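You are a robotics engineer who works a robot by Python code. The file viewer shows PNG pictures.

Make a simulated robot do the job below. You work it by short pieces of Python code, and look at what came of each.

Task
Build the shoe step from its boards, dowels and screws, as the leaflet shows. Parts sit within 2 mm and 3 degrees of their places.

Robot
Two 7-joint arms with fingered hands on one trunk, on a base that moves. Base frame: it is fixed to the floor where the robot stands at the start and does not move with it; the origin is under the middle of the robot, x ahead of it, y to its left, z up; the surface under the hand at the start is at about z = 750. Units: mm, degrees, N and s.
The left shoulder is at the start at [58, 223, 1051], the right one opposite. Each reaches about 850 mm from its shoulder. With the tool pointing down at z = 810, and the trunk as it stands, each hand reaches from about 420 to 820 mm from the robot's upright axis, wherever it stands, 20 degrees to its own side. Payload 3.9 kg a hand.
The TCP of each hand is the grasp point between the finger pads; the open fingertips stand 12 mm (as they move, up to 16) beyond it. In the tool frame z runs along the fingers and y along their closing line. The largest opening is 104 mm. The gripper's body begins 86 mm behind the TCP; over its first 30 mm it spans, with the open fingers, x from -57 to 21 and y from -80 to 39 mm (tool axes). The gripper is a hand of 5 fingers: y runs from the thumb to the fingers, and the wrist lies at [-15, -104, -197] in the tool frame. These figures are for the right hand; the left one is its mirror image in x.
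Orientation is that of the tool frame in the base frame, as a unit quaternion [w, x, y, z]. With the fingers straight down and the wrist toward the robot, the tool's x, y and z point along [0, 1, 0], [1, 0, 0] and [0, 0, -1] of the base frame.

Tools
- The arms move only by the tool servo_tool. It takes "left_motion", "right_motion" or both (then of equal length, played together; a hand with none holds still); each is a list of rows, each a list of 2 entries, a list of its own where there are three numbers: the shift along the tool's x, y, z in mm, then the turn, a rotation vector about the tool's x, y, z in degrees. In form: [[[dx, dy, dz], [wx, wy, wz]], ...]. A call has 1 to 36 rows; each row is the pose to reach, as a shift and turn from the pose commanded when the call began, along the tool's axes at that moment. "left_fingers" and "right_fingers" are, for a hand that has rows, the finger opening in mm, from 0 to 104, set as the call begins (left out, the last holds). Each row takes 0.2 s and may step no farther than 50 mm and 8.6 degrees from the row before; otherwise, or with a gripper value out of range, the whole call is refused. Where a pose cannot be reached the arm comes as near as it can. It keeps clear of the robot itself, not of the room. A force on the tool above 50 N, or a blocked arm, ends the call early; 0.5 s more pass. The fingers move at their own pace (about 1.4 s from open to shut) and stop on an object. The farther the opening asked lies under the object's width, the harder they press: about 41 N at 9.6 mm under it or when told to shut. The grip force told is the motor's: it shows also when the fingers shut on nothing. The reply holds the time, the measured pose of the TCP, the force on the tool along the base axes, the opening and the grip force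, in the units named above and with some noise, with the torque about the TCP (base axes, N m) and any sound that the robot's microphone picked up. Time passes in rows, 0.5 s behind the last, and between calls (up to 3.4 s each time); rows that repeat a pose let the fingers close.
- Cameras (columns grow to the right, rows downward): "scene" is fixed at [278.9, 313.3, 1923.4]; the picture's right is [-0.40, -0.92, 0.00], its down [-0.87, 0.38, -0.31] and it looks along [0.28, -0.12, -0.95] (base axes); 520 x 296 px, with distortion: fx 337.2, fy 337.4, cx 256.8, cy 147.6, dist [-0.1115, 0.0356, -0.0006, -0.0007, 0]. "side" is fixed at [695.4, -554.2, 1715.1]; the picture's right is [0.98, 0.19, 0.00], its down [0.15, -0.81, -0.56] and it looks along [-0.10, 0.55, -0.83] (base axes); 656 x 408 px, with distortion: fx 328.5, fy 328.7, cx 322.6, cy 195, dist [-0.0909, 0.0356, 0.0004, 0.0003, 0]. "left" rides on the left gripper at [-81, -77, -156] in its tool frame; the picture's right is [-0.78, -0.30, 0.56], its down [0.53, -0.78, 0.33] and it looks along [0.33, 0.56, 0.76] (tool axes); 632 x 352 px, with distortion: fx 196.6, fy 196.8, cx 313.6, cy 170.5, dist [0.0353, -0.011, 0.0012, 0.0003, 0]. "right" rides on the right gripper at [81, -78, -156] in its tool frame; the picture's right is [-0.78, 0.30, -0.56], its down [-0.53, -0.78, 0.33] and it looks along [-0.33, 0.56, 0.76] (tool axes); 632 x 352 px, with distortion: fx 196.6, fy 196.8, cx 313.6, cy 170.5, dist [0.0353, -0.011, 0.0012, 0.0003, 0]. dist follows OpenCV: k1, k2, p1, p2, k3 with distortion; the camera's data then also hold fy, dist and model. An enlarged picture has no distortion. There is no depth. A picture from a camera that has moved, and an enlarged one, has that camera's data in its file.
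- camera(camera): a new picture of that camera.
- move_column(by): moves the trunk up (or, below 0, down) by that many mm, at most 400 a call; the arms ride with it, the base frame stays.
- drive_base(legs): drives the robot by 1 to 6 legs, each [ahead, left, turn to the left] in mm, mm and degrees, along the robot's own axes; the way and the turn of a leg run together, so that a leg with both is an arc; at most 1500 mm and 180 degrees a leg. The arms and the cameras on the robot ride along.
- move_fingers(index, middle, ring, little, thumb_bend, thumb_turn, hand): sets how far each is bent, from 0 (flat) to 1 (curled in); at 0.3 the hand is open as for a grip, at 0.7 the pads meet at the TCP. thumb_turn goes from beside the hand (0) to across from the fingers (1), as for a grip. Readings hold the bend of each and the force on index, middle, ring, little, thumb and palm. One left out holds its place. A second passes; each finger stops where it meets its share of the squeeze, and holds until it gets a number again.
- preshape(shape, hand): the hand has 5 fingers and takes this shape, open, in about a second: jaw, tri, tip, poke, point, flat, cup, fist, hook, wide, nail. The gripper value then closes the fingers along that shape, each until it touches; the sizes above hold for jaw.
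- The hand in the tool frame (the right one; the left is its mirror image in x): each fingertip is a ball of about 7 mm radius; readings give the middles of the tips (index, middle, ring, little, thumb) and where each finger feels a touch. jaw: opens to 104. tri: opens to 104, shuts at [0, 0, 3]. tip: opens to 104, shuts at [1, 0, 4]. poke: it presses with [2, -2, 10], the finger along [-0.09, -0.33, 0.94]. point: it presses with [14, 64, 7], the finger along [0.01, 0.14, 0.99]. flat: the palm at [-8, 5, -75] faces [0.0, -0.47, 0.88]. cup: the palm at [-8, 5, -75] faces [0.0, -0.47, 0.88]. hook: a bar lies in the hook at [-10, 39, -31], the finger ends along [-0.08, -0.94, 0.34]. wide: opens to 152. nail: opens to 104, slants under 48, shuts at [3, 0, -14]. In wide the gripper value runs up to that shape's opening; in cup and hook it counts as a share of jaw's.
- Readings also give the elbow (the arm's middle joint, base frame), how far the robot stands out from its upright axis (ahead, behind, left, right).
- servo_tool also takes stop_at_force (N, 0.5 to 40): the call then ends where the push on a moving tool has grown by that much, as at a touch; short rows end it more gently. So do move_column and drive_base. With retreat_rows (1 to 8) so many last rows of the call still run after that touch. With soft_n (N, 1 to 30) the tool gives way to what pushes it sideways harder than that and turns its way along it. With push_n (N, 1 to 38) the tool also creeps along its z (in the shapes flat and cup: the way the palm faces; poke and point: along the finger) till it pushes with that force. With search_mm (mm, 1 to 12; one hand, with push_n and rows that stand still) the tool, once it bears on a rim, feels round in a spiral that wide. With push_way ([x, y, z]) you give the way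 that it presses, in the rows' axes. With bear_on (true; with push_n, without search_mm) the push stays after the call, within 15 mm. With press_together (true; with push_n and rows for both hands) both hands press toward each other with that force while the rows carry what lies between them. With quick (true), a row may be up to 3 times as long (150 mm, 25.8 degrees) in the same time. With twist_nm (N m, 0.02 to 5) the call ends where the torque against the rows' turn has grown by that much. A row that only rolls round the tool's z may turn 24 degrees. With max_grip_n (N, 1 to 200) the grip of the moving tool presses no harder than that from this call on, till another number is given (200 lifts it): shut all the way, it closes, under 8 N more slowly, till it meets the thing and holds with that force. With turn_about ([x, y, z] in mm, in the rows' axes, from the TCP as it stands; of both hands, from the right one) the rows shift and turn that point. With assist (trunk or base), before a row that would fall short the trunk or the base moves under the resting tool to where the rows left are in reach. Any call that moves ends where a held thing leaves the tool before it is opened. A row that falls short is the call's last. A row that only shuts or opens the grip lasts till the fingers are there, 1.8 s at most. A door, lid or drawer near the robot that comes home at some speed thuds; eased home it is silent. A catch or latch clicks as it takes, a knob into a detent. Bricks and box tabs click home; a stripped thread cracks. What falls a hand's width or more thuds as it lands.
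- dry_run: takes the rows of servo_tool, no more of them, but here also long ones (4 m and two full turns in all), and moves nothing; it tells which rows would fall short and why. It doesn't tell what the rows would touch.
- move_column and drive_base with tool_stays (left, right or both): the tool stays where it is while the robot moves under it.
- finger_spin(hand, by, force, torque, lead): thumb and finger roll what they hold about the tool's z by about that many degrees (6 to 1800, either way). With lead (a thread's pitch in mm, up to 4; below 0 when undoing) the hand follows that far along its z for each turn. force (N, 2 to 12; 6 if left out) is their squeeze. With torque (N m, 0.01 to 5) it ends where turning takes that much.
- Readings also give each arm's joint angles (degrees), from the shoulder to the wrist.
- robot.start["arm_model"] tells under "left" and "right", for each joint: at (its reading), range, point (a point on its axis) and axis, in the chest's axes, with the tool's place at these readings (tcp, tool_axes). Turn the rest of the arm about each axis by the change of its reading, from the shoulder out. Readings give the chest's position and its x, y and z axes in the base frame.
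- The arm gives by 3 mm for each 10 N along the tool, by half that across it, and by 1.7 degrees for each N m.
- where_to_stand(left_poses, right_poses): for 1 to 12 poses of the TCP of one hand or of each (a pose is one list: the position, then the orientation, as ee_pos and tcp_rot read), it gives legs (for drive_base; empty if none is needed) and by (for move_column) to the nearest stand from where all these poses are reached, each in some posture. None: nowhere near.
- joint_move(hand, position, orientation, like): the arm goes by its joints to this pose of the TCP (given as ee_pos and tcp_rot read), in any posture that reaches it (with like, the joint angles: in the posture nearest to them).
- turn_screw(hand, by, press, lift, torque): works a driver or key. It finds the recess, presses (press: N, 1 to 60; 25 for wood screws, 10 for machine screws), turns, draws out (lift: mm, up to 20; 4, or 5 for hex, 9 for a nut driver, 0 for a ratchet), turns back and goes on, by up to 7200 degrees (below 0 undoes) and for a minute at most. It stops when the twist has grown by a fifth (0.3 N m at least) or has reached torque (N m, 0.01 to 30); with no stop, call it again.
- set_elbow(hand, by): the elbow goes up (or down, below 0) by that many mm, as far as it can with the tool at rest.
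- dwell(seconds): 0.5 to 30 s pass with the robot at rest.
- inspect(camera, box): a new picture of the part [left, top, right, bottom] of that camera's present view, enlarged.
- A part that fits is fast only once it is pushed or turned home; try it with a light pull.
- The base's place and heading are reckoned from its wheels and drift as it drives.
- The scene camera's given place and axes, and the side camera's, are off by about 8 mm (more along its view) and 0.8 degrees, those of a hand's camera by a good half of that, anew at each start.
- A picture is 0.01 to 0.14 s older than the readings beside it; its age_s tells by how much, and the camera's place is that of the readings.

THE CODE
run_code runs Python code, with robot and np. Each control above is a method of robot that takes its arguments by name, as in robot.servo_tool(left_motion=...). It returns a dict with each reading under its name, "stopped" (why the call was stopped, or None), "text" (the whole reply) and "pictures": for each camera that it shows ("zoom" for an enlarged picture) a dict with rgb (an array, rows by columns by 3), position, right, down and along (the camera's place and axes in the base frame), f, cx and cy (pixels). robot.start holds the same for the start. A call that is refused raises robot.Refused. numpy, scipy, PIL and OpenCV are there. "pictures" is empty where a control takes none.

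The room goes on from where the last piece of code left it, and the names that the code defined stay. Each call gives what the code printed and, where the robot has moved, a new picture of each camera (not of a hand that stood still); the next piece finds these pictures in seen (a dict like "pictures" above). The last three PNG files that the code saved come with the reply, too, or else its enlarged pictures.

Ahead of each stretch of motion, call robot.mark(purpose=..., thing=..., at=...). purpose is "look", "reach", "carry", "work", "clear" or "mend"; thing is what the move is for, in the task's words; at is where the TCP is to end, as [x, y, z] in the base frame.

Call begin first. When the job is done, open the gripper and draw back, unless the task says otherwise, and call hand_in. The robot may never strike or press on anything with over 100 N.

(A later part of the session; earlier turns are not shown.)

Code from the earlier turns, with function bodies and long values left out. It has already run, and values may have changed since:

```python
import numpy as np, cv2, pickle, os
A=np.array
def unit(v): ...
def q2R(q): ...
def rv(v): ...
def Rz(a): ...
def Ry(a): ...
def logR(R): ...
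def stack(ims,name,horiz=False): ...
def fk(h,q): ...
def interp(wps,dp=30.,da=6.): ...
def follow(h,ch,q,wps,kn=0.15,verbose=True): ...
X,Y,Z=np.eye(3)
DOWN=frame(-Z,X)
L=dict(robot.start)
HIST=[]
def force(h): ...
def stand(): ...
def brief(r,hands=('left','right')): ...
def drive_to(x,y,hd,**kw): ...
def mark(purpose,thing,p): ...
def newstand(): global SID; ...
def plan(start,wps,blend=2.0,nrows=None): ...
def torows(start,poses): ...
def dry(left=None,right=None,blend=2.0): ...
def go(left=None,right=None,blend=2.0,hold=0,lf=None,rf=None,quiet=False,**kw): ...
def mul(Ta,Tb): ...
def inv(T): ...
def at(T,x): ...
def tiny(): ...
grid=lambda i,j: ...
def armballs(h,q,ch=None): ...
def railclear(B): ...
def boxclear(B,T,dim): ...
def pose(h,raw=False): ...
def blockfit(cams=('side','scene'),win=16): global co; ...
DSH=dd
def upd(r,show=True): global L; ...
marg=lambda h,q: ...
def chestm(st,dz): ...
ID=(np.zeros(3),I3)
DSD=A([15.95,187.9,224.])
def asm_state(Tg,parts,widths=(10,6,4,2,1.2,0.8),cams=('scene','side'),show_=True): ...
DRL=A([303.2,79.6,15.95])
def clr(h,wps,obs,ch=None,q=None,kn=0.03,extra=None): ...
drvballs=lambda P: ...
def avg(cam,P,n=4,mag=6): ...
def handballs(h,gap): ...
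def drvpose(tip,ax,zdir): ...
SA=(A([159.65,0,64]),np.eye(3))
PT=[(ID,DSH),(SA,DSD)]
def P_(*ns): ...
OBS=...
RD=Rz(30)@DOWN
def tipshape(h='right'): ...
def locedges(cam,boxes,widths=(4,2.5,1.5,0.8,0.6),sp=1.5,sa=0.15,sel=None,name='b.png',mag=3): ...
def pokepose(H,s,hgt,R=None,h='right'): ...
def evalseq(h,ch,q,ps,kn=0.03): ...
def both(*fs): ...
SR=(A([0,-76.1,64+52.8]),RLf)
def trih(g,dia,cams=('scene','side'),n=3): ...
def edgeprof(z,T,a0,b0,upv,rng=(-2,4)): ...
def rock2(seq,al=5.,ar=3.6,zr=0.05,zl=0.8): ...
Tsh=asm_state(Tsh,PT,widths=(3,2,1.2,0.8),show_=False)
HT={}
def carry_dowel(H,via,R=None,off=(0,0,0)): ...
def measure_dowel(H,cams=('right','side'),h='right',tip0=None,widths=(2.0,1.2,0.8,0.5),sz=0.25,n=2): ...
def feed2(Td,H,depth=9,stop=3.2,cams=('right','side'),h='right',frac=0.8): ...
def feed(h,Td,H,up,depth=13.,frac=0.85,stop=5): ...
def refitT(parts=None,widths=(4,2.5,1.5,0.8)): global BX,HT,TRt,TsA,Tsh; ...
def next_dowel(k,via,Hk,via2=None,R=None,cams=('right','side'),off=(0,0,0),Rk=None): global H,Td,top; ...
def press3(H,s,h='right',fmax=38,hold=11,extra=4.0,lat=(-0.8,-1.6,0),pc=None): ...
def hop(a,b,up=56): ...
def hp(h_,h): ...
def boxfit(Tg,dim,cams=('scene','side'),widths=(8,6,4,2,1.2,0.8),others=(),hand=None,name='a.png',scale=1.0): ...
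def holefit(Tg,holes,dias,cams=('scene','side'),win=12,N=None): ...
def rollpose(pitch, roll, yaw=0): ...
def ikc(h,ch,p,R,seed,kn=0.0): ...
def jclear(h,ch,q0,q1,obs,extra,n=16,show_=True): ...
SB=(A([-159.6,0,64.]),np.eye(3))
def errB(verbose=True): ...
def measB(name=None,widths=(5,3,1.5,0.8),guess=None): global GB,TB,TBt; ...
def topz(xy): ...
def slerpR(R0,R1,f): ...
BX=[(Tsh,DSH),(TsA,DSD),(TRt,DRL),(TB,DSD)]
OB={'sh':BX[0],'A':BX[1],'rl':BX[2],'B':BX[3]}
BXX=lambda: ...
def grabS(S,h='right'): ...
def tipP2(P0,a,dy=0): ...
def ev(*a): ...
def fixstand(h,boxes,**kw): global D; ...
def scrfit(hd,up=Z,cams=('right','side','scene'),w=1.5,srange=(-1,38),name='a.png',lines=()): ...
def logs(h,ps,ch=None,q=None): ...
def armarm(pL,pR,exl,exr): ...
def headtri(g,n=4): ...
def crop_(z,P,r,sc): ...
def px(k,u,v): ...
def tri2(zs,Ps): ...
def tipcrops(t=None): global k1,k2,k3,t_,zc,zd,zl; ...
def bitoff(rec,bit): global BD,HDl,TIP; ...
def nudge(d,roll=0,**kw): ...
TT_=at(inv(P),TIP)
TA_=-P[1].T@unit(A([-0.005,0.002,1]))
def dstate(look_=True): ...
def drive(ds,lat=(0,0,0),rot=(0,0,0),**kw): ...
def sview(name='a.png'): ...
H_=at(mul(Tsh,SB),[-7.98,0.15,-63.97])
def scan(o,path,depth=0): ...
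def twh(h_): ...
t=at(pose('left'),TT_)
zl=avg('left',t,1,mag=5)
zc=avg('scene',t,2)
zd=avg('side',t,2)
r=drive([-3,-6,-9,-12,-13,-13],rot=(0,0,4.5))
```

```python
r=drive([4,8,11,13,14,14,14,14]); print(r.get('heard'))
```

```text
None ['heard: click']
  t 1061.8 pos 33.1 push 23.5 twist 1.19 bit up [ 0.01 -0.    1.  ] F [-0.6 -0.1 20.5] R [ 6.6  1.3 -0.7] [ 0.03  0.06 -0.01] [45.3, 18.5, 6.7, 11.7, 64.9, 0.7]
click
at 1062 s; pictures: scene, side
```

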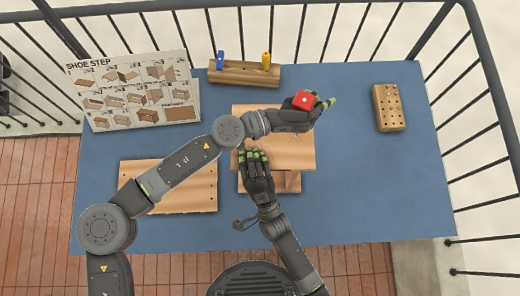

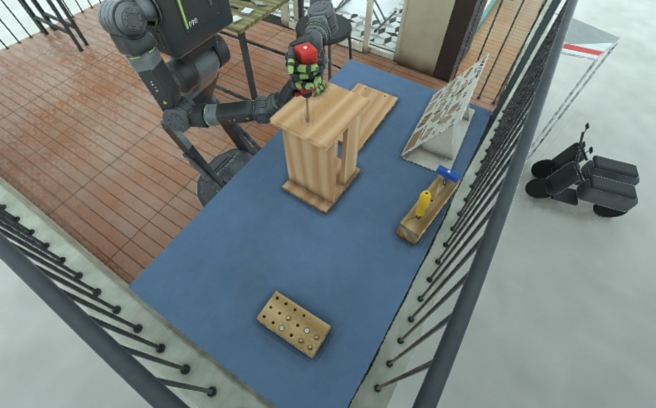

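```python
mark('clear','screw',pose('left')[0]+[0,0,30])
r=drive([-4,-8,-12,-15,-18,-24,-34,-46],rot=(0,0,4.5))
refitT()
def best(h,ch,Ps,qs):
    o=[]
    for q in qs:
        e,m,qq=evalseq(h,ch,q,Ps); o.append((-(e>1),m,qq.round().astype(int).tolist(),float(e)))
    return max(o)
QS=[[50,40,-20,70,65,-80,-20]]
for base,dz in (((40,170),40),((0,150),0),((60,200),80)):
    ch=chestm((*base,0),dz); print(base,dz,'far',[best('right',ch,[(grid(*k)+[0,0,40],RD),(grid(*k),RD)],QS)[1:4:2] for k in ((5,2),(5,1),(2,1))])
    for dx,y0 in ((0,-104),(0,0),(100,0),(160,0),(100,100),(160,100)):
        print('   ',dx,y0,[best('right',ch,[(A([x+dx,y,1040.]),RD),(A([x+dx,y,998.]),RD)],QS)[1:4:2] for x in (402,502) for y in (y0+8,y0+327)])
```

```text
None []
  t 1063.9 pos -1.8 push 0.1 twist 0.02 bit up [-0.  0.  1.] F [-0.4  0.5 -2.9] R [ 2.9  1.1 -0.1] [ 0.02  0.01 -0.03] [38.6, 14.8, 6.3, 8.4, 64.3, 2.2]
asm [456.18 277.81 917.67] sd [0.03 0.03 0.04 0.01 0.01 0.01] [('scene', 286, 227), ('side', 421, 295)]
  T moved [-0.51 -0.6   0.02] [-0.01 -0.01 -0.31]
Traceback (most recent call last):
  File "code423", line 11, in <module>
    ch=chestm((*base,0),dz); print(base,dz,'far',[best('right',ch,[(grid(*k)+[0,0,40],RD),(grid(*k),RD)],QS)[1:4:2] for k in ((5,2),(5,1),(2,1))])
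                                                  ~~~~^^^^^^^^^^^^^^^^^^^^^^^^^^^^^^^^^^^^^^^^^^^^^^^^^^^^^^
  File "code423", line 7, in best
    e,m,qq=evalseq(h,ch,q,Ps); o.append((-(e>1),m,qq.round().astype(int).tolist(),float(e)))
                                         ^^^^^^
TypeError: The numpy boolean negative, the `-` operator, is not supported, use the `~` operator or the logical_not function instead.
at 1064 s; pictures: scene, left, side, 4585_zoom.png, 4586_zoom.png, 4587_zoom.png
```

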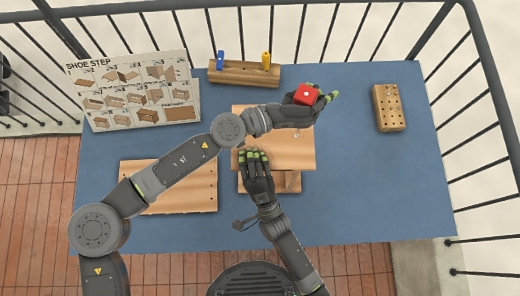

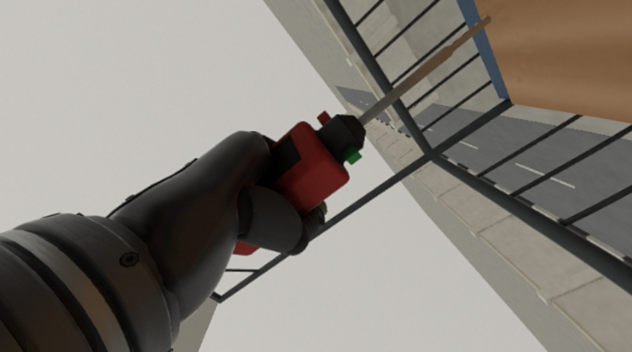

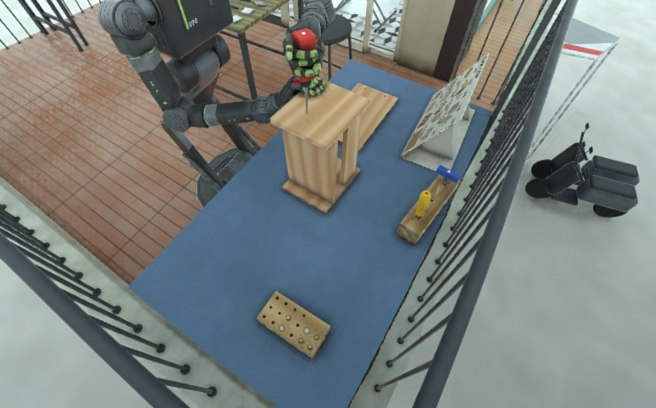

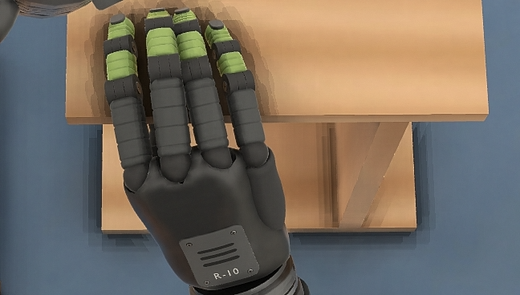

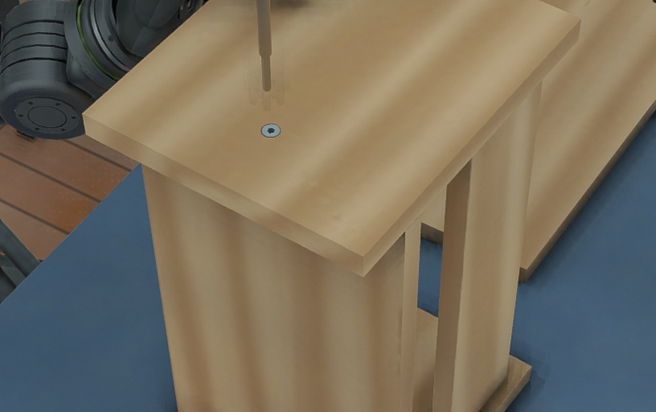

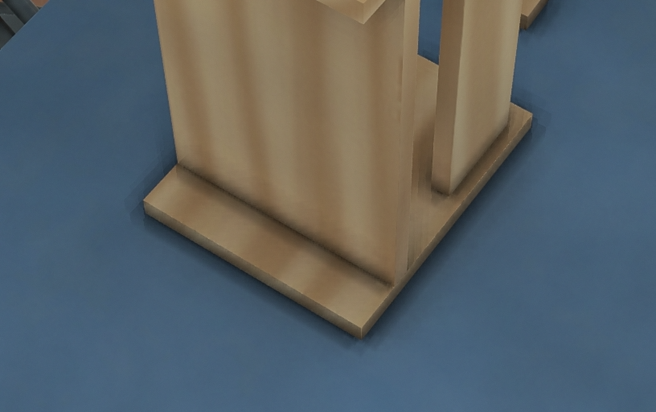

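```python
def best(h,ch,Ps,q=[50,40,-20,70,65,-80,-20]):
    e,m,qq=evalseq(h,ch,q,Ps); return (int(m),int(round(qq[5]))) if e<1 else ('X',round(float(e)))
for base,dz in (((40,170),40),((0,150),0),((60,200),80)):
    ch=chestm((*base,0),dz); print(base,dz,'far',[best('right',ch,[(grid(*k)+[0,0,40],RD),(grid(*k),RD)]) for k in ((5,2),(5,1),(2,1))])
    for dx,y0 in ((0,-104),(0,0),(100,0),(160,0),(100,100),(160,100)):
        print('   ',dx,y0,[best('right',ch,[(A([x+dx,y,1040.]),RD),(A([x+dx,y,998.]),RD)]) for x in (402,502) for y in (y0+8,y0+327)])
tiny()
```

```text
(40, 170) 40 far [(39, -68), (44, -67), (41, -71)]
    0 -104 [(9, -80), (20, -88), (25, -86), (22, -91)]
    0 0 [(4, -88), (22, -87), (23, -89), (21, -90)]
    100 0 [(23, -89), (21, -90), (24, -88), (16, -84)]
    160 0 [(24, -88), (18, -87), (26, -87), (9, -77)]
    100 100 [(22, -90), (5, -78), (24, -89), ('X', 17)]
    160 100 [(23, -90), (3, -67), (27, -86), ('X', 34)]
(0, 150) 0 far [(28, -68), (33, -68), (38, -75)]
    0 -104 [(16, -88), (25, -89), (22, -90), (22, -91)]
    0 0 [(13, -90), (19, -88), (22, -90), (16, -89)]
    100 0 [(22, -90), (16, -89), (23, -90), (8, -81)]
    160 0 [(22, -90), (12, -85), (25, -88), ('X', 7)]
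    100 100 [(22, -91), ('X', 17), (23, -90), ('X', 39)]
    160 100 [(22, -91), ('X', 30), (27, -87), ('X', 55)]
(60, 200) 80 far [(32, -64), (39, -64), (45, -67)]
    0 -104 [(8, -83), (12, -89), (26, -81), (22, -91)]
    0 0 [('X', 5), (25, -88), (20, -86), (22, -91)]
    100 0 [(20, -86), (22, -91), (27, -85), (21, -84)]
    160 0 [(27, -85), (24, -87), (29, -84), (16, -78)]
    100 100 [(21, -89), (10, -85), (26, -87), (6, -74)]
    160 100 [(25, -88), (8, -80), (28, -84), ('X', 9)]
at 1064 s; pictures: none, as the robot has not moved
```

```python
locedges('right',BX,name=None)
TB=mul(Tsh,SB); P0=pose('right'); print('grip in B',at(inv(TB),P0[0]).round(1),'F',force('right').round(1))
piv=at(mul(Tsh,SA),[7.98,0,-112]); axv=unit((-Tsh[1][:,1])*[1,1,0]); sidev=np.cross(Z,axv); print(piv,axv)
def tipT2(T,a,dy=0):
    Q=rv(axv*a); return piv+Q@(T[0]-piv)+sidev*dy,Q@T[1]
slide=lambda a:85*(np.clip((a-48)/42,0,1))**1.3
Tsh0=Tsh; 
ws=[tipT2(P0,a,slide(a)) for a in range(5,91,5)]
print([w[0].round().tolist() for w in ws[2::3]])
q=clr('right',ws,{'rack':OBS['rack']})
pl,Rl=pose('left'); Lp=drvpose(A([275,810,1085.]),-Z,Rz(5)@X); print(Lp[0])
wl=[(pl+[-10,25,18],Rl),(A([420,560,1275.]),slerpR(Rl,Lp[1],0.6)),Lp]
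clr('left',wl,dict(OB,leaf=OBS['leaf']),extra=drvballs)
pL=plan(pose('left'),wl); armarm(pL,[P0]*len(pL),drvballs,handballs('right',16))
r=dry(left=wl); r=dry(right=ws); tiny()
```

```text
asm [263.82 456.66 989.95] sd [0.1  0.07 0.21 0.02 0.04 0.02] [('right', 0, 0), ('right', 0, 0), ('right', 0, 0), ('right', 0, 0), ('right', 90, 88), ('right', 0, 0), ('right', 8, 8), ('right', 106, 89), ('right', 6, 2)]
  dv [-0.14 -0.45 -2.4   0.14  0.09  0.03]
grip in B [-0.3 49.5 74. ] F [ 2.9  1.1 -0.1]
[454.08 230.02 749.99] [ 1.   -0.05  0.  ]
[[409.0, 327.0, 1115.0], [404.0, 229.0, 1127.0], [400.0, 132.0, 1113.0], [397.0, 58.0, 1075.0], [394.0, 12.0, 1014.0], [393.0, -10.0, 936.0]]
  err 0.0 marg 25 {'rack': 443} rail 322 end [ 4 16 -3 72 70 51 33]
[ 327.19  813.14 1247.46]
  err 0.1 marg 3 {'sh': 45, 'A': 348, 'rl': 109, 'B': 29, 'leaf': 418} rail 515 end [ 127  105 -116  122  -57   23   51]
  arm to arm [66, 70, 40, 22, 22, 32, 58, 92, 127, 161, 195, 227, 252, 279, 309, 331, 340]
rows 17 every row is in reach
left fingertips at the last pose, as now bent (base frame): [[591.0, 634.0, 1239.0], [572.0, 661.0, 1258.0], [578.0, 656.0, 1273.0], [569.0, 596.0, 1284.0], [593.0, 647.0, 1241.0]]
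rows 16 every row is in reach
right fingertips at the last pose, as now bent (base frame): [[359.0, -162.0, 945.0], [362.0, -164.0, 925.0], [362.0, -164.0, 910.0], [352.0, -165.0, 894.0], [371.0, -141.0, 934.0]]
at 1064 s; pictures: scene, side
```

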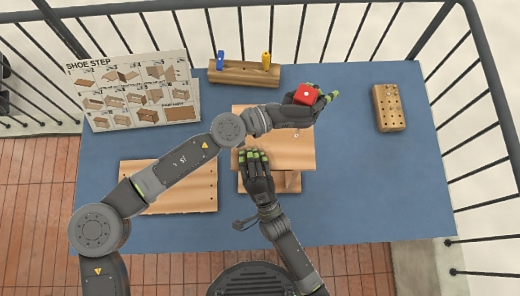

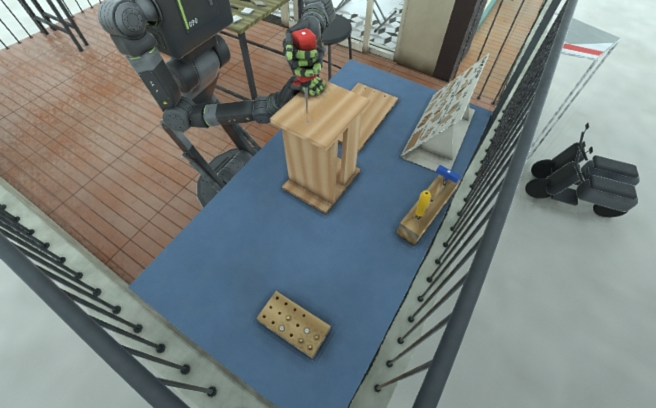

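```python
for tip,psi in (((380,800,1060),10),((380,800,1060),25),((400,830,1040),30),((420,780,1040),15),((350,830,1000),30)):
    Lp=drvpose(A(tip,float),-Z,Rz(psi)@X); wl=[(pl+[-4,25,22],Rl),(A([500,540,1285.]),slerpR(Rl,Lp[1],0.55)),Lp]
    print(tip,psi,Lp[0].round()); q=clr('left',wl,dict(B=OB['B'],leaf=OBS['leaf']),extra=drvballs)
    c_=chestm((0,150,0),0); P=(Lp[0]+[122,-278,-183],Lp[1]); w,lg=follow('left',c_,q,[P]*3,0.03,verbose=False); pts=fk('left',lg[-1])[2]
    print('     low:',lg[-1].round(),'elbow',(c_[0]+c_[1]@pts[3]).round(),'leaf',round(boxclear(armballs('left',lg[-1],c_)+drvballs(P),*OBS['leaf'])))
```

```text
(380, 800, 1060) 10 [ 432.  808. 1222.]
  err 0.1 marg 21 {'B': 29, 'leaf': 361} rail 515 end [ 123   84 -126  109  -17    4   15]
     low: [ 124.   93. -109.  117.  -75.   11.   72.] elbow [  60.  702. 1045.] leaf 203
(380, 800, 1060) 25 [ 428.  821. 1222.]
  err 0.0 marg 27 {'B': 29, 'leaf': 362} rail 515 end [ 109   84 -111  116    8  -21  -10]
     low: [111.  92. -97. 125.  26. -24. -28.] elbow [  66.  702. 1051.] leaf 203
(400, 830, 1040) 30 [ 446.  855. 1202.]
  err 0.0 marg 30 {'B': 29, 'leaf': 350} rail 515 end [  99   82 -104  111    0  -22   -3]
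     low: [103.  91. -93. 121.  14. -24. -17.] elbow [  75.  701. 1051.] leaf 169
(420, 780, 1040) 15 [ 471.  792. 1202.]
  err 0.0 marg 32 {'B': 29, 'leaf': 335} rail 511 end [ 100   77 -106  105  -11   -7    8]
     low: [ 120.   85. -112.  116.   25.   -9.  -27.] elbow [ 106.  698. 1062.] leaf 170
(350, 830, 1000) 30 [ 396.  855. 1162.]
  err 0.0 marg 23 {'B': 29, 'leaf': 363} rail 515 end [  90   89 -102  119  -18  -24   11]
     low: [ 91.  99. -90. 129.  -9. -23.   3.] elbow [  28.  700. 1056.] leaf 195
at 1064 s; pictures: none, as the robot has not moved
```

```python
Lp=drvpose(A([420,790,1040.]),-Z,Rz(18)@X); wl=[(pl+[2,25,24],Rl),(A([510,540,1290.]),slerpR(Rl,Lp[1],0.55)),Lp]
pL=plan(pose('left'),wl); armarm(pL,[P0]*len(pL),drvballs,handballs('right',16))
mark('clear','driver',Lp[0]); r=go(left=wl)
refitT(); locedges('right',BX,name=None); P0=pose('right'); Tsh0=Tsh
piv=at(mul(Tsh,SA),[7.98,0,-112]); axv=unit((-Tsh[1][:,1])*[1,1,0]); sidev=np.cross(Z,axv); print(piv,axv,at(inv(mul(Tsh,SB)),P0[0]).round(1),force('right').round(1)); tiny()
```

```text
arm to arm [69, 78, 59, 46, 48, 59, 83, 113, 144, 175, 207, 234, 258, 285, 306, 313]
t=1068.3 stopped=None | left joints allow a turn about the tool's z of: [20.0, 0.0] | stops so far: 1, the hardest at 52 N
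  L [ 468.   801.9 1201.7] z [ 0.95  0.32 -0.03] y [ 0.31 -0.94 -0.12] F [-0.1  0.5 -3.5] M [ 0.1  -0.17  0.  ] gap 0.3 grip 66.1 q [ 106   77 -113  107  -13  -11   11]
asm [456.12 277.81 917.69] sd [0.03 0.03 0.04 0.01 0.01 0.01] [('scene', 280, 218), ('side', 415, 319)]
  T moved [-0.06  0.    0.02] [0.   0.03 0.19]
asm [263.12 456.66 990.11] sd [0.11 0.07 0.2  0.02 0.03 0.02] [('right', 0, 0), ('right', 0, 0), ('right', 0, 0), ('right', 0, 0), ('right', 88, 87), ('right', 0, 0), ('right', 8, 8), ('right', 105, 88), ('right', 7, 2)]
  dv [-0.28 -0.55 -2.32  0.09  0.06  0.02]
[454.1  230.03 750.01] [ 1.   -0.04  0.  ] [-0.5 49.6 74.2] [ 2.8 -3.   0.3]
at 1068 s; pictures: scene, left, side
```

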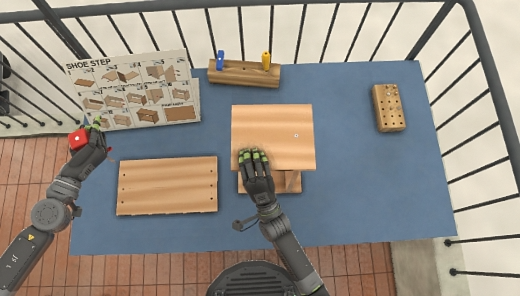

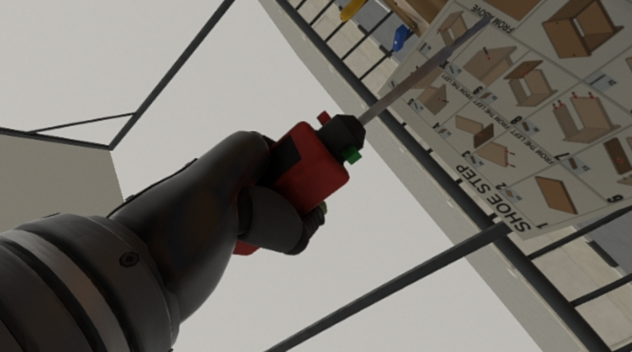

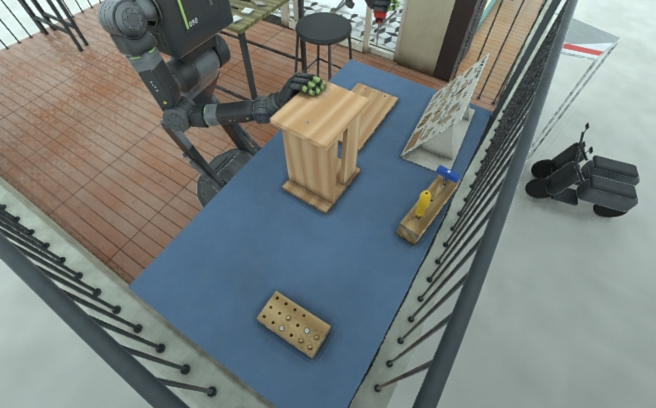

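```python
def tiprows(a0,angs,dz=lambda a:0):
    Pa=tipT2(P0,a0,slide(a0)); Pa=(Pa[0]+Z*dz(a0),Pa[1]); ps=[]
    for a in angs:
        P=tipT2(P0,a,slide(a)); ps.append((P[0]+Z*dz(a),P[1]))
    return torows(Pa,ps)
dzf=lambda a: 2.0*min(1,a/2)*max(0,1-a/30) if a<30 else 0
def framestate(a,name='a.png'):
    global Tsh
    T=asm_state(tipT2(Tsh0,a,slide(a)),PT4,widths=(12,8,5,3,1.5,0.8),show_=False); w=logR(T[1]@Tsh0[1].T)
    print('  tipped %.1f'%(w@axv),w.round(1),'pivot ends',[at(mul(T,SA),[7.98,y,-112]).round(1) for y in (94,-94)],'grip in B',at(inv(mul(T,SB)),pose('right')[0]).round(1)); return T
PT4=list(PT)+[(SB,DSD)]; print(len(PT))
mark('work','frame',tipT2(P0,90,85)[0])
r=upd(robot.servo_tool(right_motion=tiprows(0,[0.6,2,4.2,7,10,13,16,19,21.5,23.3,24],dzf)),False); brief(r,['right'])
T=framestate(24); tiny()
```

```text
2
t=1070.8 stopped=None | right joints allow a turn about the tool's z of: [30.0, -280.0] | stops so far: 1, the hardest at 52 N
  R [ 405.7  268.3 1126.5] z [0.98 0.15 0.12] y [-0.09 -0.21  0.97] F [-0.6  0.1 -8. ] M [0.08 0.07 0.03] gap 5.8 grip 40.9 q [  6   8 -15 102  34  32 -18]
asm [453.38 205.52 922.34] sd [0.01 0.01 0.02 0.   0.   0.01] [('scene', 554, 484), ('side', 581, 519)]
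  tipped 23.8 [23.8 -0.9  0.6] pivot ends [array([360.2, 232.5, 749.6]), array([548.1, 226.3, 749.6])] grip in B [-2.4 49.6 74.6]
at 1071 s; pictures: scene, right, side
```

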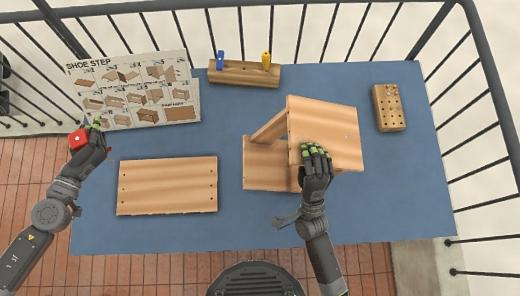

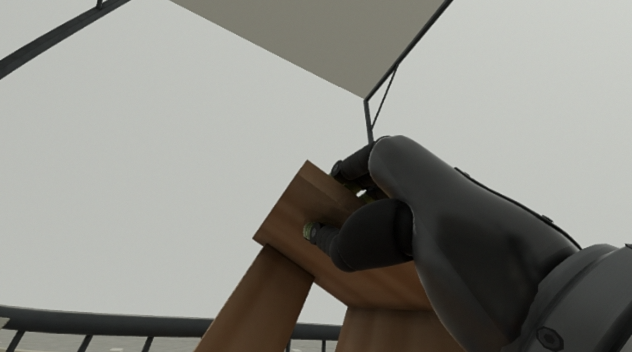

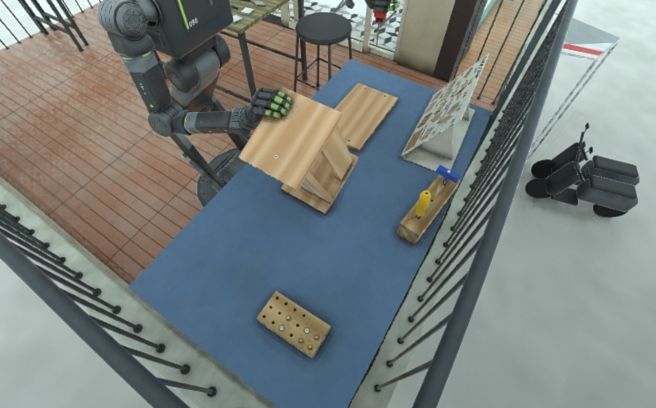

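```python
r=upd(robot.servo_tool(right_motion=tiprows(24,[25,27,30,33,36,39.5,43,46.5,50,53.5,57,60,63,65.5,67,68],dzf)),False); brief(r,['right'])
T=framestate(68); tiny()
```

```text
t=1074.4 stopped=None | right joints allow a turn about the tool's z of: [30.0, -200.0] | stops so far: 1, the hardest at 52 N
  R [ 392.9   24.2 1050.2] z [ 0.97 -0.01  0.23] y [-0.13 -0.82  0.55] F [-4.1 -7.3 -0.8] M [ 0.06  0.02 -0.11] gap 6.2 grip 40.8 q [ 2 14  3 90 58 42 16]
asm [449.95 112.83 859.87] sd [0.01 0.01 0.02 0.   0.01 0.  ] [('scene', 733, 647), ('side', 737, 694)]
  tipped 66.7 [66.6 -4.2 -2.1] pivot ends [array([367.6, 255.4, 749.7]), array([554.9, 239.6, 749.7])] grip in B [-1.  49.4 74.2]
at 1074 s; pictures: scene, right, side
```

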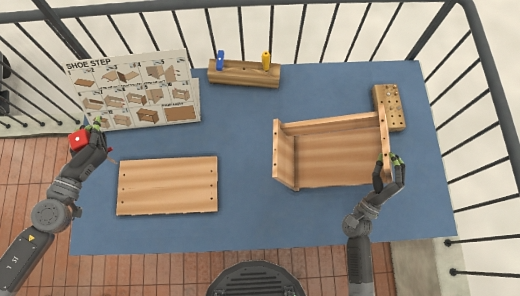

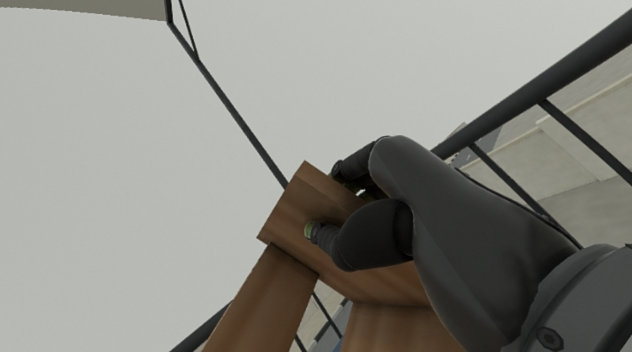

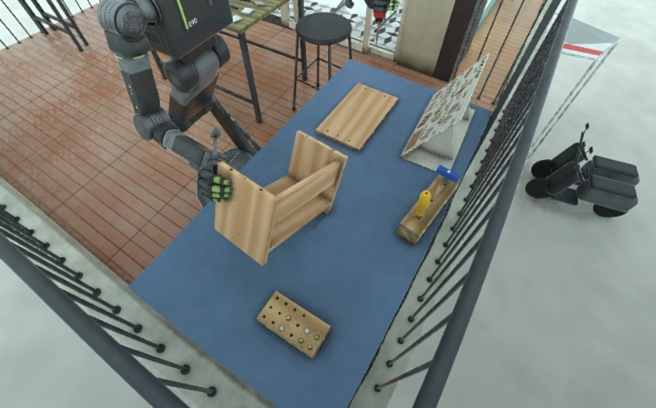

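```python
def tipP3(a):
    P=tipT2(P0,a,slide(a)); f=np.clip((a-68)/20,0,1); Q=Rz(5*f); c=piv+sidev*slide(a)
    return c+Q@(P[0]-c),Q@P[1]
rows=torows(tipP3(68),[tipP3(a) for a in (69,71,74,77,80,82.5,85,87,88.5,89.5,90,90)])
r=upd(robot.servo_tool(right_motion=rows),False); brief(r,['right']); print(r.get('heard'))
T=framestate(90); tiny()
```

```text
t=1076.9 stopped=None | right joints allow a turn about the tool's z of: [30.0, -60.0] | stops so far: 1, the hardest at 52 N
  R [419.6 -21.2 937.1] z [ 0.97 -0.    0.23] y [-0.05 -0.98  0.2 ] F [-1.8 -5.2 -4.7] M [ 0.16 -0.02 -0.15] gap 6.3 grip 41.0 q [ 8 16 -1 67 62 45 42]
None
asm [457.25 140.1  798.26] sd [0.05 0.02 0.03 0.01 0.03 0.01] [('scene', 403, 171), ('side', 405, 254)]
  tipped 89.9 [89.9 -3.9  0.1] pivot ends [array([370.6, 311.6, 750.1]), array([558.5, 303.5, 750.5])] grip in B [-3.2 30.4 75. ]
at 1077 s; pictures: scene, right, side
```

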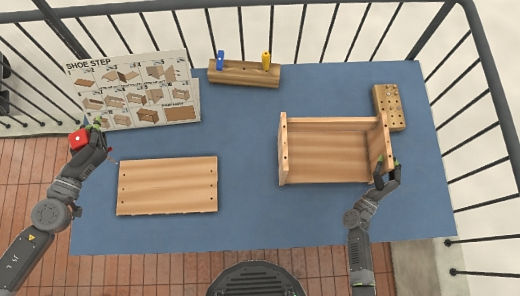

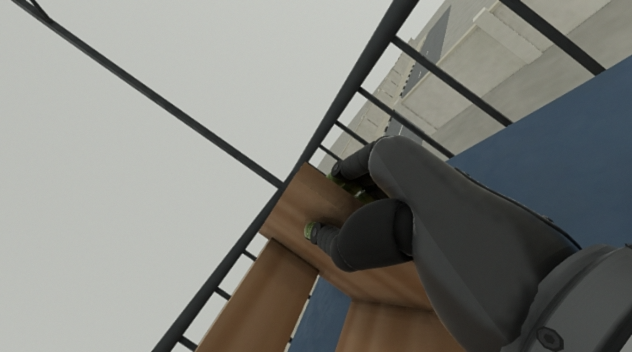

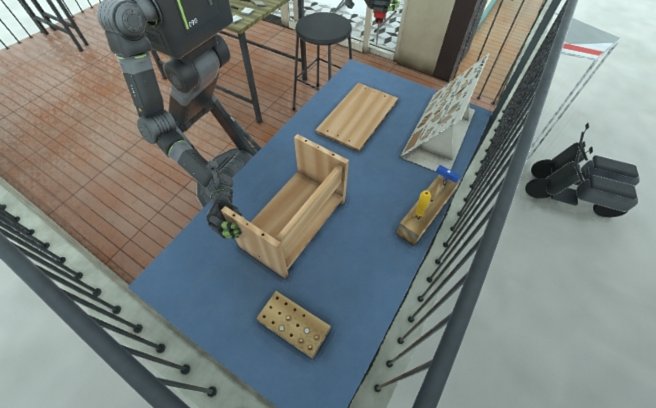

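```python
Tg=tipT2(Tsh0,90,85); c=piv+sidev*85; Tg=(c+Rz(4)@(Tg[0]-c)+[8,-4,0],Rz(4)@Tg[1])
PT=[(ID,DSH),(SA,DSD),(SB,DSD),(SR,DRL)]
T=asm_state(Tg,PT,widths=(12,8,5,3,1.5,0.8)); print(T[0].round(2),T[1].round(3))
print([at(mul(T,s),[sg*7.98,y,-112]).round(1) for s,sg in ((SA,1),(SB,-1)) for y in (94,-94)],at(inv(mul(T,SB)),pose('right')[0]).round(1))
```

```text
asm [476.5  139.33 798.11] sd [0.01 0.01 0.02 0.01 0.01 0.  ] [('scene', 939, 784), ('side', 967, 739)]
[476.5  139.33 798.11] [[ 0.04 -1.    0.  ]
 [ 1.    0.04 -0.  ]
 [-0.    0.    1.  ]]
[array([389.5, 310.7, 750.2]), array([577.3, 302.9, 750. ]), array([375.6, -24.2, 750.2]), array([563.5, -32. , 750. ])] [-3.1 50.4 75. ]
at 1077 s; pictures: a.png
```

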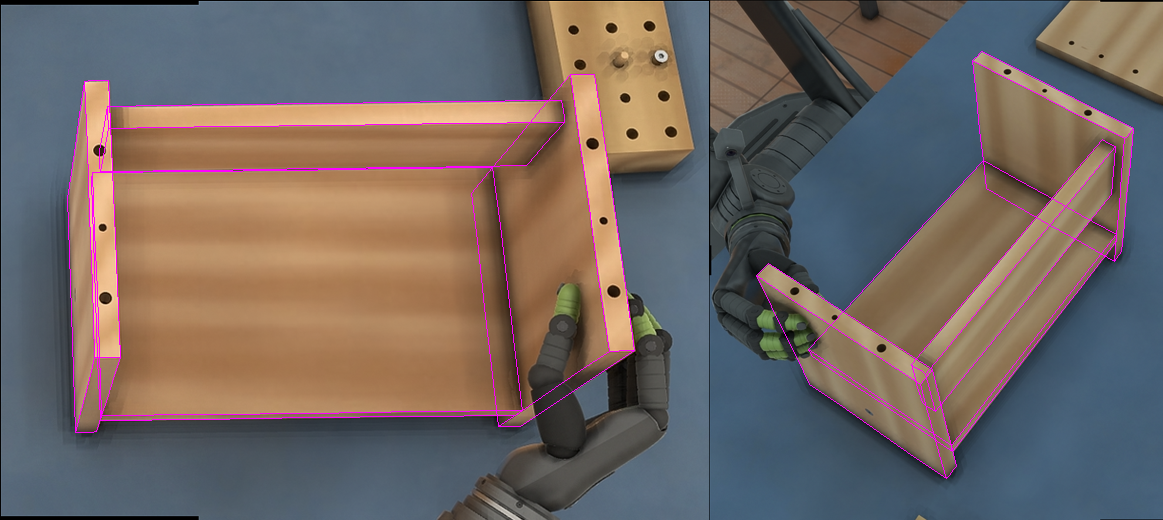

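```python
Tsh=T; HTl={}
for s,nm in ((SA,'A'),(SB,'B')):
    for k,yb,dia in (('b',48.9,8.7),('p',102,5.0),('f',148.6,8.7)):
        gq=at(mul(Tsh,s),[0,-93.95+yb,112]); o=trih(gq,dia); HTl[nm+k]=at(inv(Tsh),o[0]); print(nm+k,o[0].round(2),o[1],HTl[nm+k].round(2))
refitT(); OB={'sh':BX[0],'A':BX[1],'rl':BX[2],'B':BX[3]}; tiny()
for st,dz in (((0,160,0),0),((20,170,0),20),((10,190,0),0)):
    ch=chestm(st,dz); print(st,dz)
    for k,hk in (((2,1),'Bb'),((5,2),'Af'),((4,2),'Ab'),((5,1),'Bf')):
        g_=grid(*k); clr('right',[(g_+[0,0,60],RD),(g_+[0,0,3],RD),(g_+[0,0,60],RD),(A([600,-90,1030.]),RD),(HT[hk]+[0,0,50],RD),(HT[hk]+[0,0,18],RD)],OB,ch=ch,q=[55,45,-25,60,70,-70,-40],extra=tipshape())
```

```text
Ab [528.14 297.24 973.94] [0.04, 0.05] [159.9  -44.96 175.87]
Ap [475.28 299.46 973.79] [0.04, 0.06] [159.93   7.95 175.68]
Af [428.26 301.39 974.02] [0.03, 0.05] [159.93  55.01 175.88]
Bb [515.03 -22.06 974.  ] [0.05, 0.03] [-159.68  -45.03  175.92]
Bp [462.07 -19.97 973.92] [0.04, 0.04] [-159.77    7.97  175.8 ]
Bf [415.1  -18.06 974.01] [0.03, 0.04] [-159.8    54.97  175.86]
asm [476.54 139.36 798.14] sd [0.01 0.01 0.02 0.01 0.01 0.  ] [('scene', 937, 784), ('side', 966, 753)]
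  T moved [0.04 0.03 0.03] [ 0.   -0.02  0.01]
(0, 160, 0) 0
  err 0.0 marg 20 {'sh': 121, 'A': 283, 'rl': 27, 'B': 1} rail 23 end [ 90  48 -50 109  77 -90  25]
  err 0.0 marg 19 {'sh': 169, 'A': 1, 'rl': 56, 'B': 38} rail 57 end [113   3 -78 100  72 -86  68]
  err 0.0 marg 20 {'sh': 167, 'A': 1, 'rl': 27, 'B': 42} rail 55 end [108   1 -75  81  67 -82  49]
  err 0.0 marg 15 {'sh': 159, 'A': 283, 'rl': 69, 'B': 1} rail -8 end [ 91  58 -49 129  84 -91  38]
(20, 170, 0) 20
  err 0.0 marg 21 {'sh': 121, 'A': 283, 'rl': 27, 'B': 1} rail 21 end [ 83  51 -48 113  76 -88  25]
  err 0.0 marg 20 {'sh': 169, 'A': 1, 'rl': 56, 'B': 38} rail 52 end [110   5 -79 105  69 -86  72]
  err 0.0 marg 21 {'sh': 167, 'A': 1, 'rl': 27, 'B': 42} rail 50 end [104   4 -75  87  65 -83  53]
  err 0.0 marg 11 {'sh': 159, 'A': 283, 'rl': 69, 'B': 1} rail -7 end [ 85  62 -46 133  83 -89  38]
(10, 190, 0) 0
  err 0.0 marg 20 {'sh': 121, 'A': 283, 'rl': 27, 'B': 1} rail 33 end [ 88  53 -48 110  80 -89  22]
  err 0.0 marg 19 {'sh': 169, 'A': 1, 'rl': 56, 'B': 38} rail 69 end [114   8 -78 106  73 -86  70]
  err 0.0 marg 19 {'sh': 167, 'A': 1, 'rl': 27, 'B': 42} rail 67 end [107   7 -75  88  68 -83  51]
  err 0.0 marg 14 {'sh': 159, 'A': 283, 'rl': 69, 'B': 1} rail 1 end [ 88  64 -45 130  88 -89  34]
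at 1077 s; pictures: none, as the robot has not moved
```

```python
RDy=lambda y:Rz(y)@DOWN
def cyc(ch,k,hk,yw,ywk=30,q=[55,45,-25,60,70,-70,-40]):
    g_=grid(*k); Rk=RDy(ywk); R=RDy(yw); ws=[(g_+[0,0,60],Rk),(g_+[0,0,3],Rk),(g_+[0,0,60],Rk),(A([610,-90,1030.]),slerpR(Rk,R,0.4)),(HT[hk]+[0,0,50],R),(HT[hk]+[0,0,18],R)]
    pts=[ws[0]]*5+interp(ws,25,8); w,log=follow('right',ch,q,pts,0.03,verbose=False); log=log[4:]
    return (round(w,1),round(min(marg('right',q_) for q_ in log)),round(min(railclear(armballs('right',q_,ch)) for q_ in log)))
for st,dz in (((0,220,0),0),((-20,200,0),-20),((0,240,0),-20),((20,240,0),20)):
    ch=chestm(st,dz); print(st,dz)
    for k,hk,yws in (((2,1),'Bb',(30,10)),((5,1),'Bf',(30,10,-10)),((5,2),'Af',(30,45)),((4,2),'Ab',(30,45))):
        print('   ',hk,[(y,cyc(ch,k,hk,y)) for y in yws])
```

```text
(0, 220, 0) 0
    Bb [(30, (np.float64(0.0), 20, 55)), (10, (np.float64(0.0), 15, 60))]
    Bf [(30, (np.float64(0.1), 12, 20)), (10, (np.float64(0.1), 12, 29)), (-10, (np.float64(0.1), 4, 50))]
    Af [(30, (np.float64(170.4), 3, 115)), (45, (np.float64(160.0), 3, 115))]
    Ab [(30, (np.float64(0.0), 19, 97)), (45, (np.float64(0.0), 19, 97))]
(-20, 200, 0) -20
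    Bb [(30, (np.float64(0.0), 19, 53)), (10, (np.float64(0.0), 14, 57))]
    Bf [(30, (np.float64(3.7), 8, 15)), (10, (np.float64(3.7), 8, 25)), (-10, (np.float64(3.7), 4, 49))]
    Af [(30, (np.float64(14.2), 12, 90)), (45, (np.float64(14.2), 7, 94))]
    Ab [(30, (np.float64(0.0), 18, 97)), (45, (np.float64(0.0), 18, 97))]
(0, 240, 0) -20
    Bb [(30, (np.float64(0.0), 19, 67)), (10, (np.float64(0.0), 15, 69))]
    Bf [(30, (np.float64(0.1), 13, 32)), (10, (np.float64(0.1), 12, 38)), (-10, (np.float64(0.1), 4, 55))]
    Af [(30, (np.float64(6.9), 8, 101)), (45, (np.float64(6.9), 8, 101))]
    Ab [(30, (np.float64(0.0), 17, 97)), (45, (np.float64(0.0), 17, 97))]
(20, 240, 0) 20
    Bb [(30, (np.float64(0.0), 21, 60)), (10, (np.float64(0.0), 17, 64))]
    Bf [(30, (np.float64(0.0), 14, 29)), (10, (np.float64(0.0), 9, 36)), (-10, (np.float64(0.0), 4, 54))]
    Af [(30, (np.float64(22.3), 3, 99)), (45, (np.float64(22.3), 3, 99))]
    Ab [(30, (np.float64(0.0), 21, 97)), (45, (np.float64(0.0), 20, 97))]
at 1077 s; pictures: none, as the robot has not moved
```

```python
import time
def static(ch,P,q):
    w,log=follow('right',ch,q,[P]*4,0.03,verbose=False); q=log[-1]; f=fk('right',q); e=np.linalg.norm(ch[0]+ch[1]@f[0]-P[0]); return round(e),round(marg('right',q)),round(railclear(armballs('right',q,ch)))
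qb=[55,45,-25,50,70,-70,-40]; qh=[88,53,-48,115,80,-89,25]; qa=[110,5,-78,100,72,-86,60]
t0=time.time()
for st,dz in (((20,200,0),10),((-10,230,12),10),((-30,220,20),10),((0,215,8),40),((-40,240,0),10),((30,190,0),70)):
    ch=chestm(st,dz)
    print(st,dz,'far',static(ch,(grid(5,2)+[0,0,3],RD),qb),'near',static(ch,(grid(2,1)+[0,0,3],RD),qb),'Bf',[static(ch,(HT['Bf']+[0,0,20],RDy(y)),qh) for y in (30,5)],'poke',[static(ch,pokepose(HT['Bf'],10,0,Rz(y)@Ry(-19)@DOWN),qh) for y in (35,0)],'Ab',static(ch,(HT['Ab']+[0,0,20],RD),qa))
print(time.time()-t0); P_('railclear')
```

```text
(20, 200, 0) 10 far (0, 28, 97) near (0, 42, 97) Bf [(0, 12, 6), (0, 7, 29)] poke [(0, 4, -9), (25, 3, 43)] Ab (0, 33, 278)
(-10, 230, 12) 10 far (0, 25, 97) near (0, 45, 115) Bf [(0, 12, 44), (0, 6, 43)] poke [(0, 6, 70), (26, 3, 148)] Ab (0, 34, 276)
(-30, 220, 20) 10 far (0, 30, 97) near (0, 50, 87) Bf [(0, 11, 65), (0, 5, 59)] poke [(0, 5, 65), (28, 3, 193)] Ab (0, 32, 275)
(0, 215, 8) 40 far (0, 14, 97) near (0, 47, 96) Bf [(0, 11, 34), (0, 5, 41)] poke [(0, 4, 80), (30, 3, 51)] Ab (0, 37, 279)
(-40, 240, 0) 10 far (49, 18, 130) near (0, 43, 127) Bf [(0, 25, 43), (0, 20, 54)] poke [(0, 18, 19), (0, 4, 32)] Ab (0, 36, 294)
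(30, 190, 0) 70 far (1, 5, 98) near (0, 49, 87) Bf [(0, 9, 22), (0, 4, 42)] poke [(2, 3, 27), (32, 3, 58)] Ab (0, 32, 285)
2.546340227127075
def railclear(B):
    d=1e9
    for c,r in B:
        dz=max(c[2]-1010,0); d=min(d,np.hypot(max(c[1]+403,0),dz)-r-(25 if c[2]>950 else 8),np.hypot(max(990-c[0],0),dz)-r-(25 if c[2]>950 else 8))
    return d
at 1077 s; pictures: none, as the robot has not moved
```

```python
st=(20,200,0); sh=A([st[0]-stand()[0],st[1]-stand()[1],-173.]); pr,Rr=pose('right',True); print(sh,r.get('trunk travel left (down, up)'))
R1=(A([640,-110,990.])-sh,RD); zb=unit(Rr[:,2]*[1,1,0])
for ex in (0,15,-15):
    wr=[(pr+[0,1,1],Rr,1.2),(pr-zb*88+[0,1,8],Rr,28),(A([335,15,1060.]),Rz(ex)@slerpR(Rr,RD,0.4)),R1]
    q=clr('right',wr,OB,extra=handballs('right',56)); lg=logs('right',plan(pose('right'),wr)); print([q[4:].round().astype(int).tolist() for q in lg[4::2]])
```

```text
[ 143.78 -228.32 -173.  ] [-374.0, 17.0]
  err 0.0 marg 30 {'sh': 59, 'A': 209, 'rl': 102, 'B': -26} rail 256 end [ 77  38 -39  64  68 -85 -15]
[[66, 44, 38], [67, 36, 32], [69, 22, 24], [72, 5, 17], [68, -15, 16], [65, -27, 18], [68, -37, 17], [72, -51, 10], [72, -68, 1], [70, -81, -9], [69, -85, -15]]
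  err 0.0 marg 3 {'sh': 59, 'A': 209, 'rl': 102, 'B': -26} rail 246 end [-54 144  35  64 -32  45 150]
[[66, 44, 38], [65, 38, 38], [63, 30, 39], [61, 25, 44], [58, 24, 53], [55, 21, 60], [65, 21, 59], [60, 22, 72], [47, 27, 93], [-9, 34, 137], [-32, 45, 150]]
  err 0.0 marg 19 {'sh': 59, 'A': 209, 'rl': 102, 'B': -26} rail 301 end [ 72  31 -23  64  56 -93 -19]
[[66, 43, 37], [70, 32, 24], [81, 9, -4], [53, -28, 1], [43, -43, 7], [43, -54, 9], [46, -65, 8], [51, -73, 4], [55, -81, -2], [57, -89, -12], [58, -92, -19]]
at 1077 s; pictures: none, as the robot has not moved
```

```python
wr=[(pr+[0,1,1],Rr,1.2),(pr-zb*88+[0,1,8],Rr,28),(A([335,15,1060.]),Rz(-7)@slerpR(Rr,RD,0.4)),R1]
lg=logs('right',plan(pose('right'),wr)); print([q[4:].round().astype(int).tolist() for q in lg[4::2]])
mark('clear','frame',R1[0]); r=go(right=wr,rf=56); refitT(); tiny()
```

```text
[[66, 44, 37], [68, 34, 29], [73, 17, 14], [67, -17, 3], [55, -34, 10], [54, -46, 12], [56, -56, 11], [60, -65, 7], [63, -76, -1], [63, -85, -11], [63, -89, -17]]
t=1084.4 stopped=None | right joints allow a turn about the tool's z of: [130.0, -40.0] | stops so far: 1, the hardest at 52 N
  R [ 499.9  124.7 1162. ] z [-0.01 -0.   -1.  ] y [ 0.86  0.51 -0.01] F [-0.2 -0.4  0.4] M [ 0.03 -0.01 -0.01] gap 56.1 grip 0.0 q [ 74  32 -28  61  60 -91 -19]
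asm [476.65 139.56 798.06] sd [0.01 0.01 0.02 0.01 0.01 0.  ] [('scene', 933, 750), ('side', 947, 758)]
  T moved [ 0.12  0.2  -0.08] [ 0.03 -0.02  0.01]
at 1084 s; pictures: scene, right, side
```

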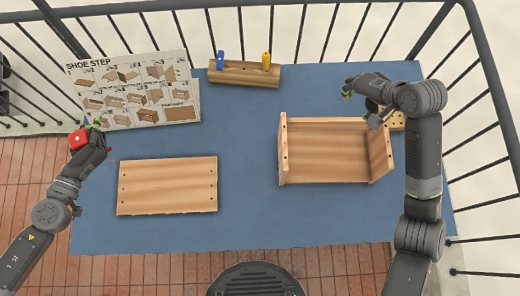

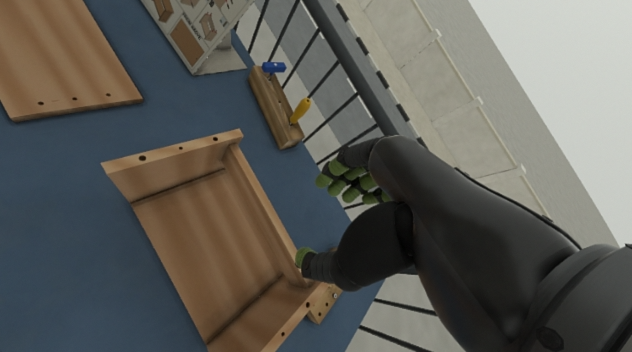

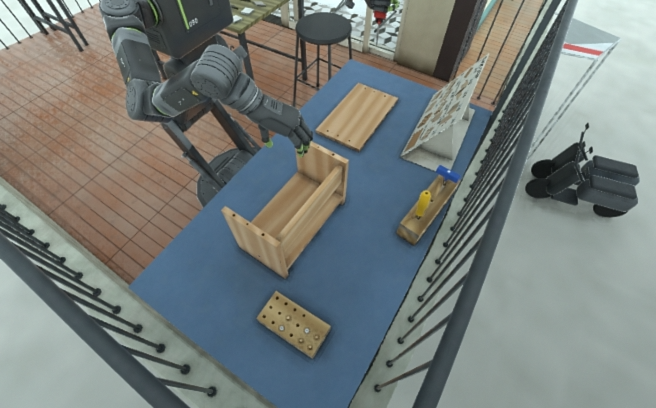

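```python
c_=chestm(st,10); P=(pose('right')[0]+sh,RD); w,lg=follow('right',c_,L['right_joint angles'],[P]*3,0.03,verbose=False); print('rail',round(railclear(armballs('right',lg[-1],c_))))
mark('reach','dowel',grid(5,2)+[0,0,3])
r=drive_to(*st); newstand()
if not r['stopped']:
    r=upd(robot.move_column(by=-173),False); print(r['stopped'],r['trunk travel left (down, up)'])
    r=upd(robot.preshape(shape='tip',hand='right'),False); brief(r)
    refitT(); blockfit(); fixstand('right',BX+[OBS['rack']]); print('rail',round(railclear(armballs('right',L['right_joint angles']))))
P_('measure_dowel','feed2','finddowel'); tiny()
```

```text
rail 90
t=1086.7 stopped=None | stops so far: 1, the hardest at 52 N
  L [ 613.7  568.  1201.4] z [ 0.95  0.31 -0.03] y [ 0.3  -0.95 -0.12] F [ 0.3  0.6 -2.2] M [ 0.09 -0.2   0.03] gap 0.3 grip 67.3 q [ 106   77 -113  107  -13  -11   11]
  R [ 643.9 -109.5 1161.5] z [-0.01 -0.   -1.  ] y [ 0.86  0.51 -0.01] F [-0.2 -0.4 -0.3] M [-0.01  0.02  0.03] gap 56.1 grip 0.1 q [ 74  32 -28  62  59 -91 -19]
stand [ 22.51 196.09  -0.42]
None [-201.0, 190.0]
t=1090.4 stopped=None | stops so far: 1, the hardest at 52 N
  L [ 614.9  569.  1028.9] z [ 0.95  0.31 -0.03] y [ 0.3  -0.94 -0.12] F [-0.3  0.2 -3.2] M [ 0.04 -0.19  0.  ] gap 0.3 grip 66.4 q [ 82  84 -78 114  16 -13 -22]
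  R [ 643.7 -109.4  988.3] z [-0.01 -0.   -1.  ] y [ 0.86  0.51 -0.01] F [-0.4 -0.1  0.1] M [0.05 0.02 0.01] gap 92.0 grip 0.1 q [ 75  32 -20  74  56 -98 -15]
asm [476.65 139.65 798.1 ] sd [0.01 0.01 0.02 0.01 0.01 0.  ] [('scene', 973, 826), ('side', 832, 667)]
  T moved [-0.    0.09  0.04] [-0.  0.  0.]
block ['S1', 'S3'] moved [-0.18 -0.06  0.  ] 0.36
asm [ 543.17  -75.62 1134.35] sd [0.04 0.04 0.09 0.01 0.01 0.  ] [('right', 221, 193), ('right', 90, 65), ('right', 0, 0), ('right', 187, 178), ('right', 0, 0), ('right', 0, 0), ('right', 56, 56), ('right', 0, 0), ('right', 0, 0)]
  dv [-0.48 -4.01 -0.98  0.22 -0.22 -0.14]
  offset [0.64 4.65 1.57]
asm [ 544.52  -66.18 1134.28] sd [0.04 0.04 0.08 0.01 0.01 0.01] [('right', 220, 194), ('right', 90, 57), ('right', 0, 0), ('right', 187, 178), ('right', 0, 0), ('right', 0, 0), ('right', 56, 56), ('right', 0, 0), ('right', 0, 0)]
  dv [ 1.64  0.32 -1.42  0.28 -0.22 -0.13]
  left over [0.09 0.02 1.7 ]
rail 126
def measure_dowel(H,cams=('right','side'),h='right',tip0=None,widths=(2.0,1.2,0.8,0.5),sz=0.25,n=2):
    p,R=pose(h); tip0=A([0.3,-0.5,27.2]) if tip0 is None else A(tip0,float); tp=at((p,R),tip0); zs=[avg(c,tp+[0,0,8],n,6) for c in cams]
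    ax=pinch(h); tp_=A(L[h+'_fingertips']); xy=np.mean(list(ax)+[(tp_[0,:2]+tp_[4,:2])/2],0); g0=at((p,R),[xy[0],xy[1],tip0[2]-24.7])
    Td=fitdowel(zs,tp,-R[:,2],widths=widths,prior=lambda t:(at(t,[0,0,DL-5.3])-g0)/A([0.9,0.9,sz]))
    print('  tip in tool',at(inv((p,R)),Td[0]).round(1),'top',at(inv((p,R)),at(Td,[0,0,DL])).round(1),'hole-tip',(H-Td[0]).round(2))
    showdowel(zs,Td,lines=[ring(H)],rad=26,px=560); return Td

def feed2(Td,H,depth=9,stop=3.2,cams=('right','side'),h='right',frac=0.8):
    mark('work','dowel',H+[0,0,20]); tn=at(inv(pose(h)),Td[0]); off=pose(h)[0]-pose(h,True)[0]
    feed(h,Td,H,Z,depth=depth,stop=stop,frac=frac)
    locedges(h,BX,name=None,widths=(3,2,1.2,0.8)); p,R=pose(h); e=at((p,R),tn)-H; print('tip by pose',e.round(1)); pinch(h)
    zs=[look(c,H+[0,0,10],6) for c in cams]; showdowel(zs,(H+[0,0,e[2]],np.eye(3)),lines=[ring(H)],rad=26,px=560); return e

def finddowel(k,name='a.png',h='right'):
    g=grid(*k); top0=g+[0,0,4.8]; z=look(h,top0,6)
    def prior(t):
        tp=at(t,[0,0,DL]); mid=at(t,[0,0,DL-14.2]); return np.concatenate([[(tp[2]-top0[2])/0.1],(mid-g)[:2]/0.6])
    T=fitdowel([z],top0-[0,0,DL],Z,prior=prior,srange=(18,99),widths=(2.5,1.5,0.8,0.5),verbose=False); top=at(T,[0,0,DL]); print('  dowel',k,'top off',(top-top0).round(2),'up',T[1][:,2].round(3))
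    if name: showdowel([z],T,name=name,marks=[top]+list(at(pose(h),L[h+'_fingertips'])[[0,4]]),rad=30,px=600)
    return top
at 1098 s; pictures: scene, right, left, side
```

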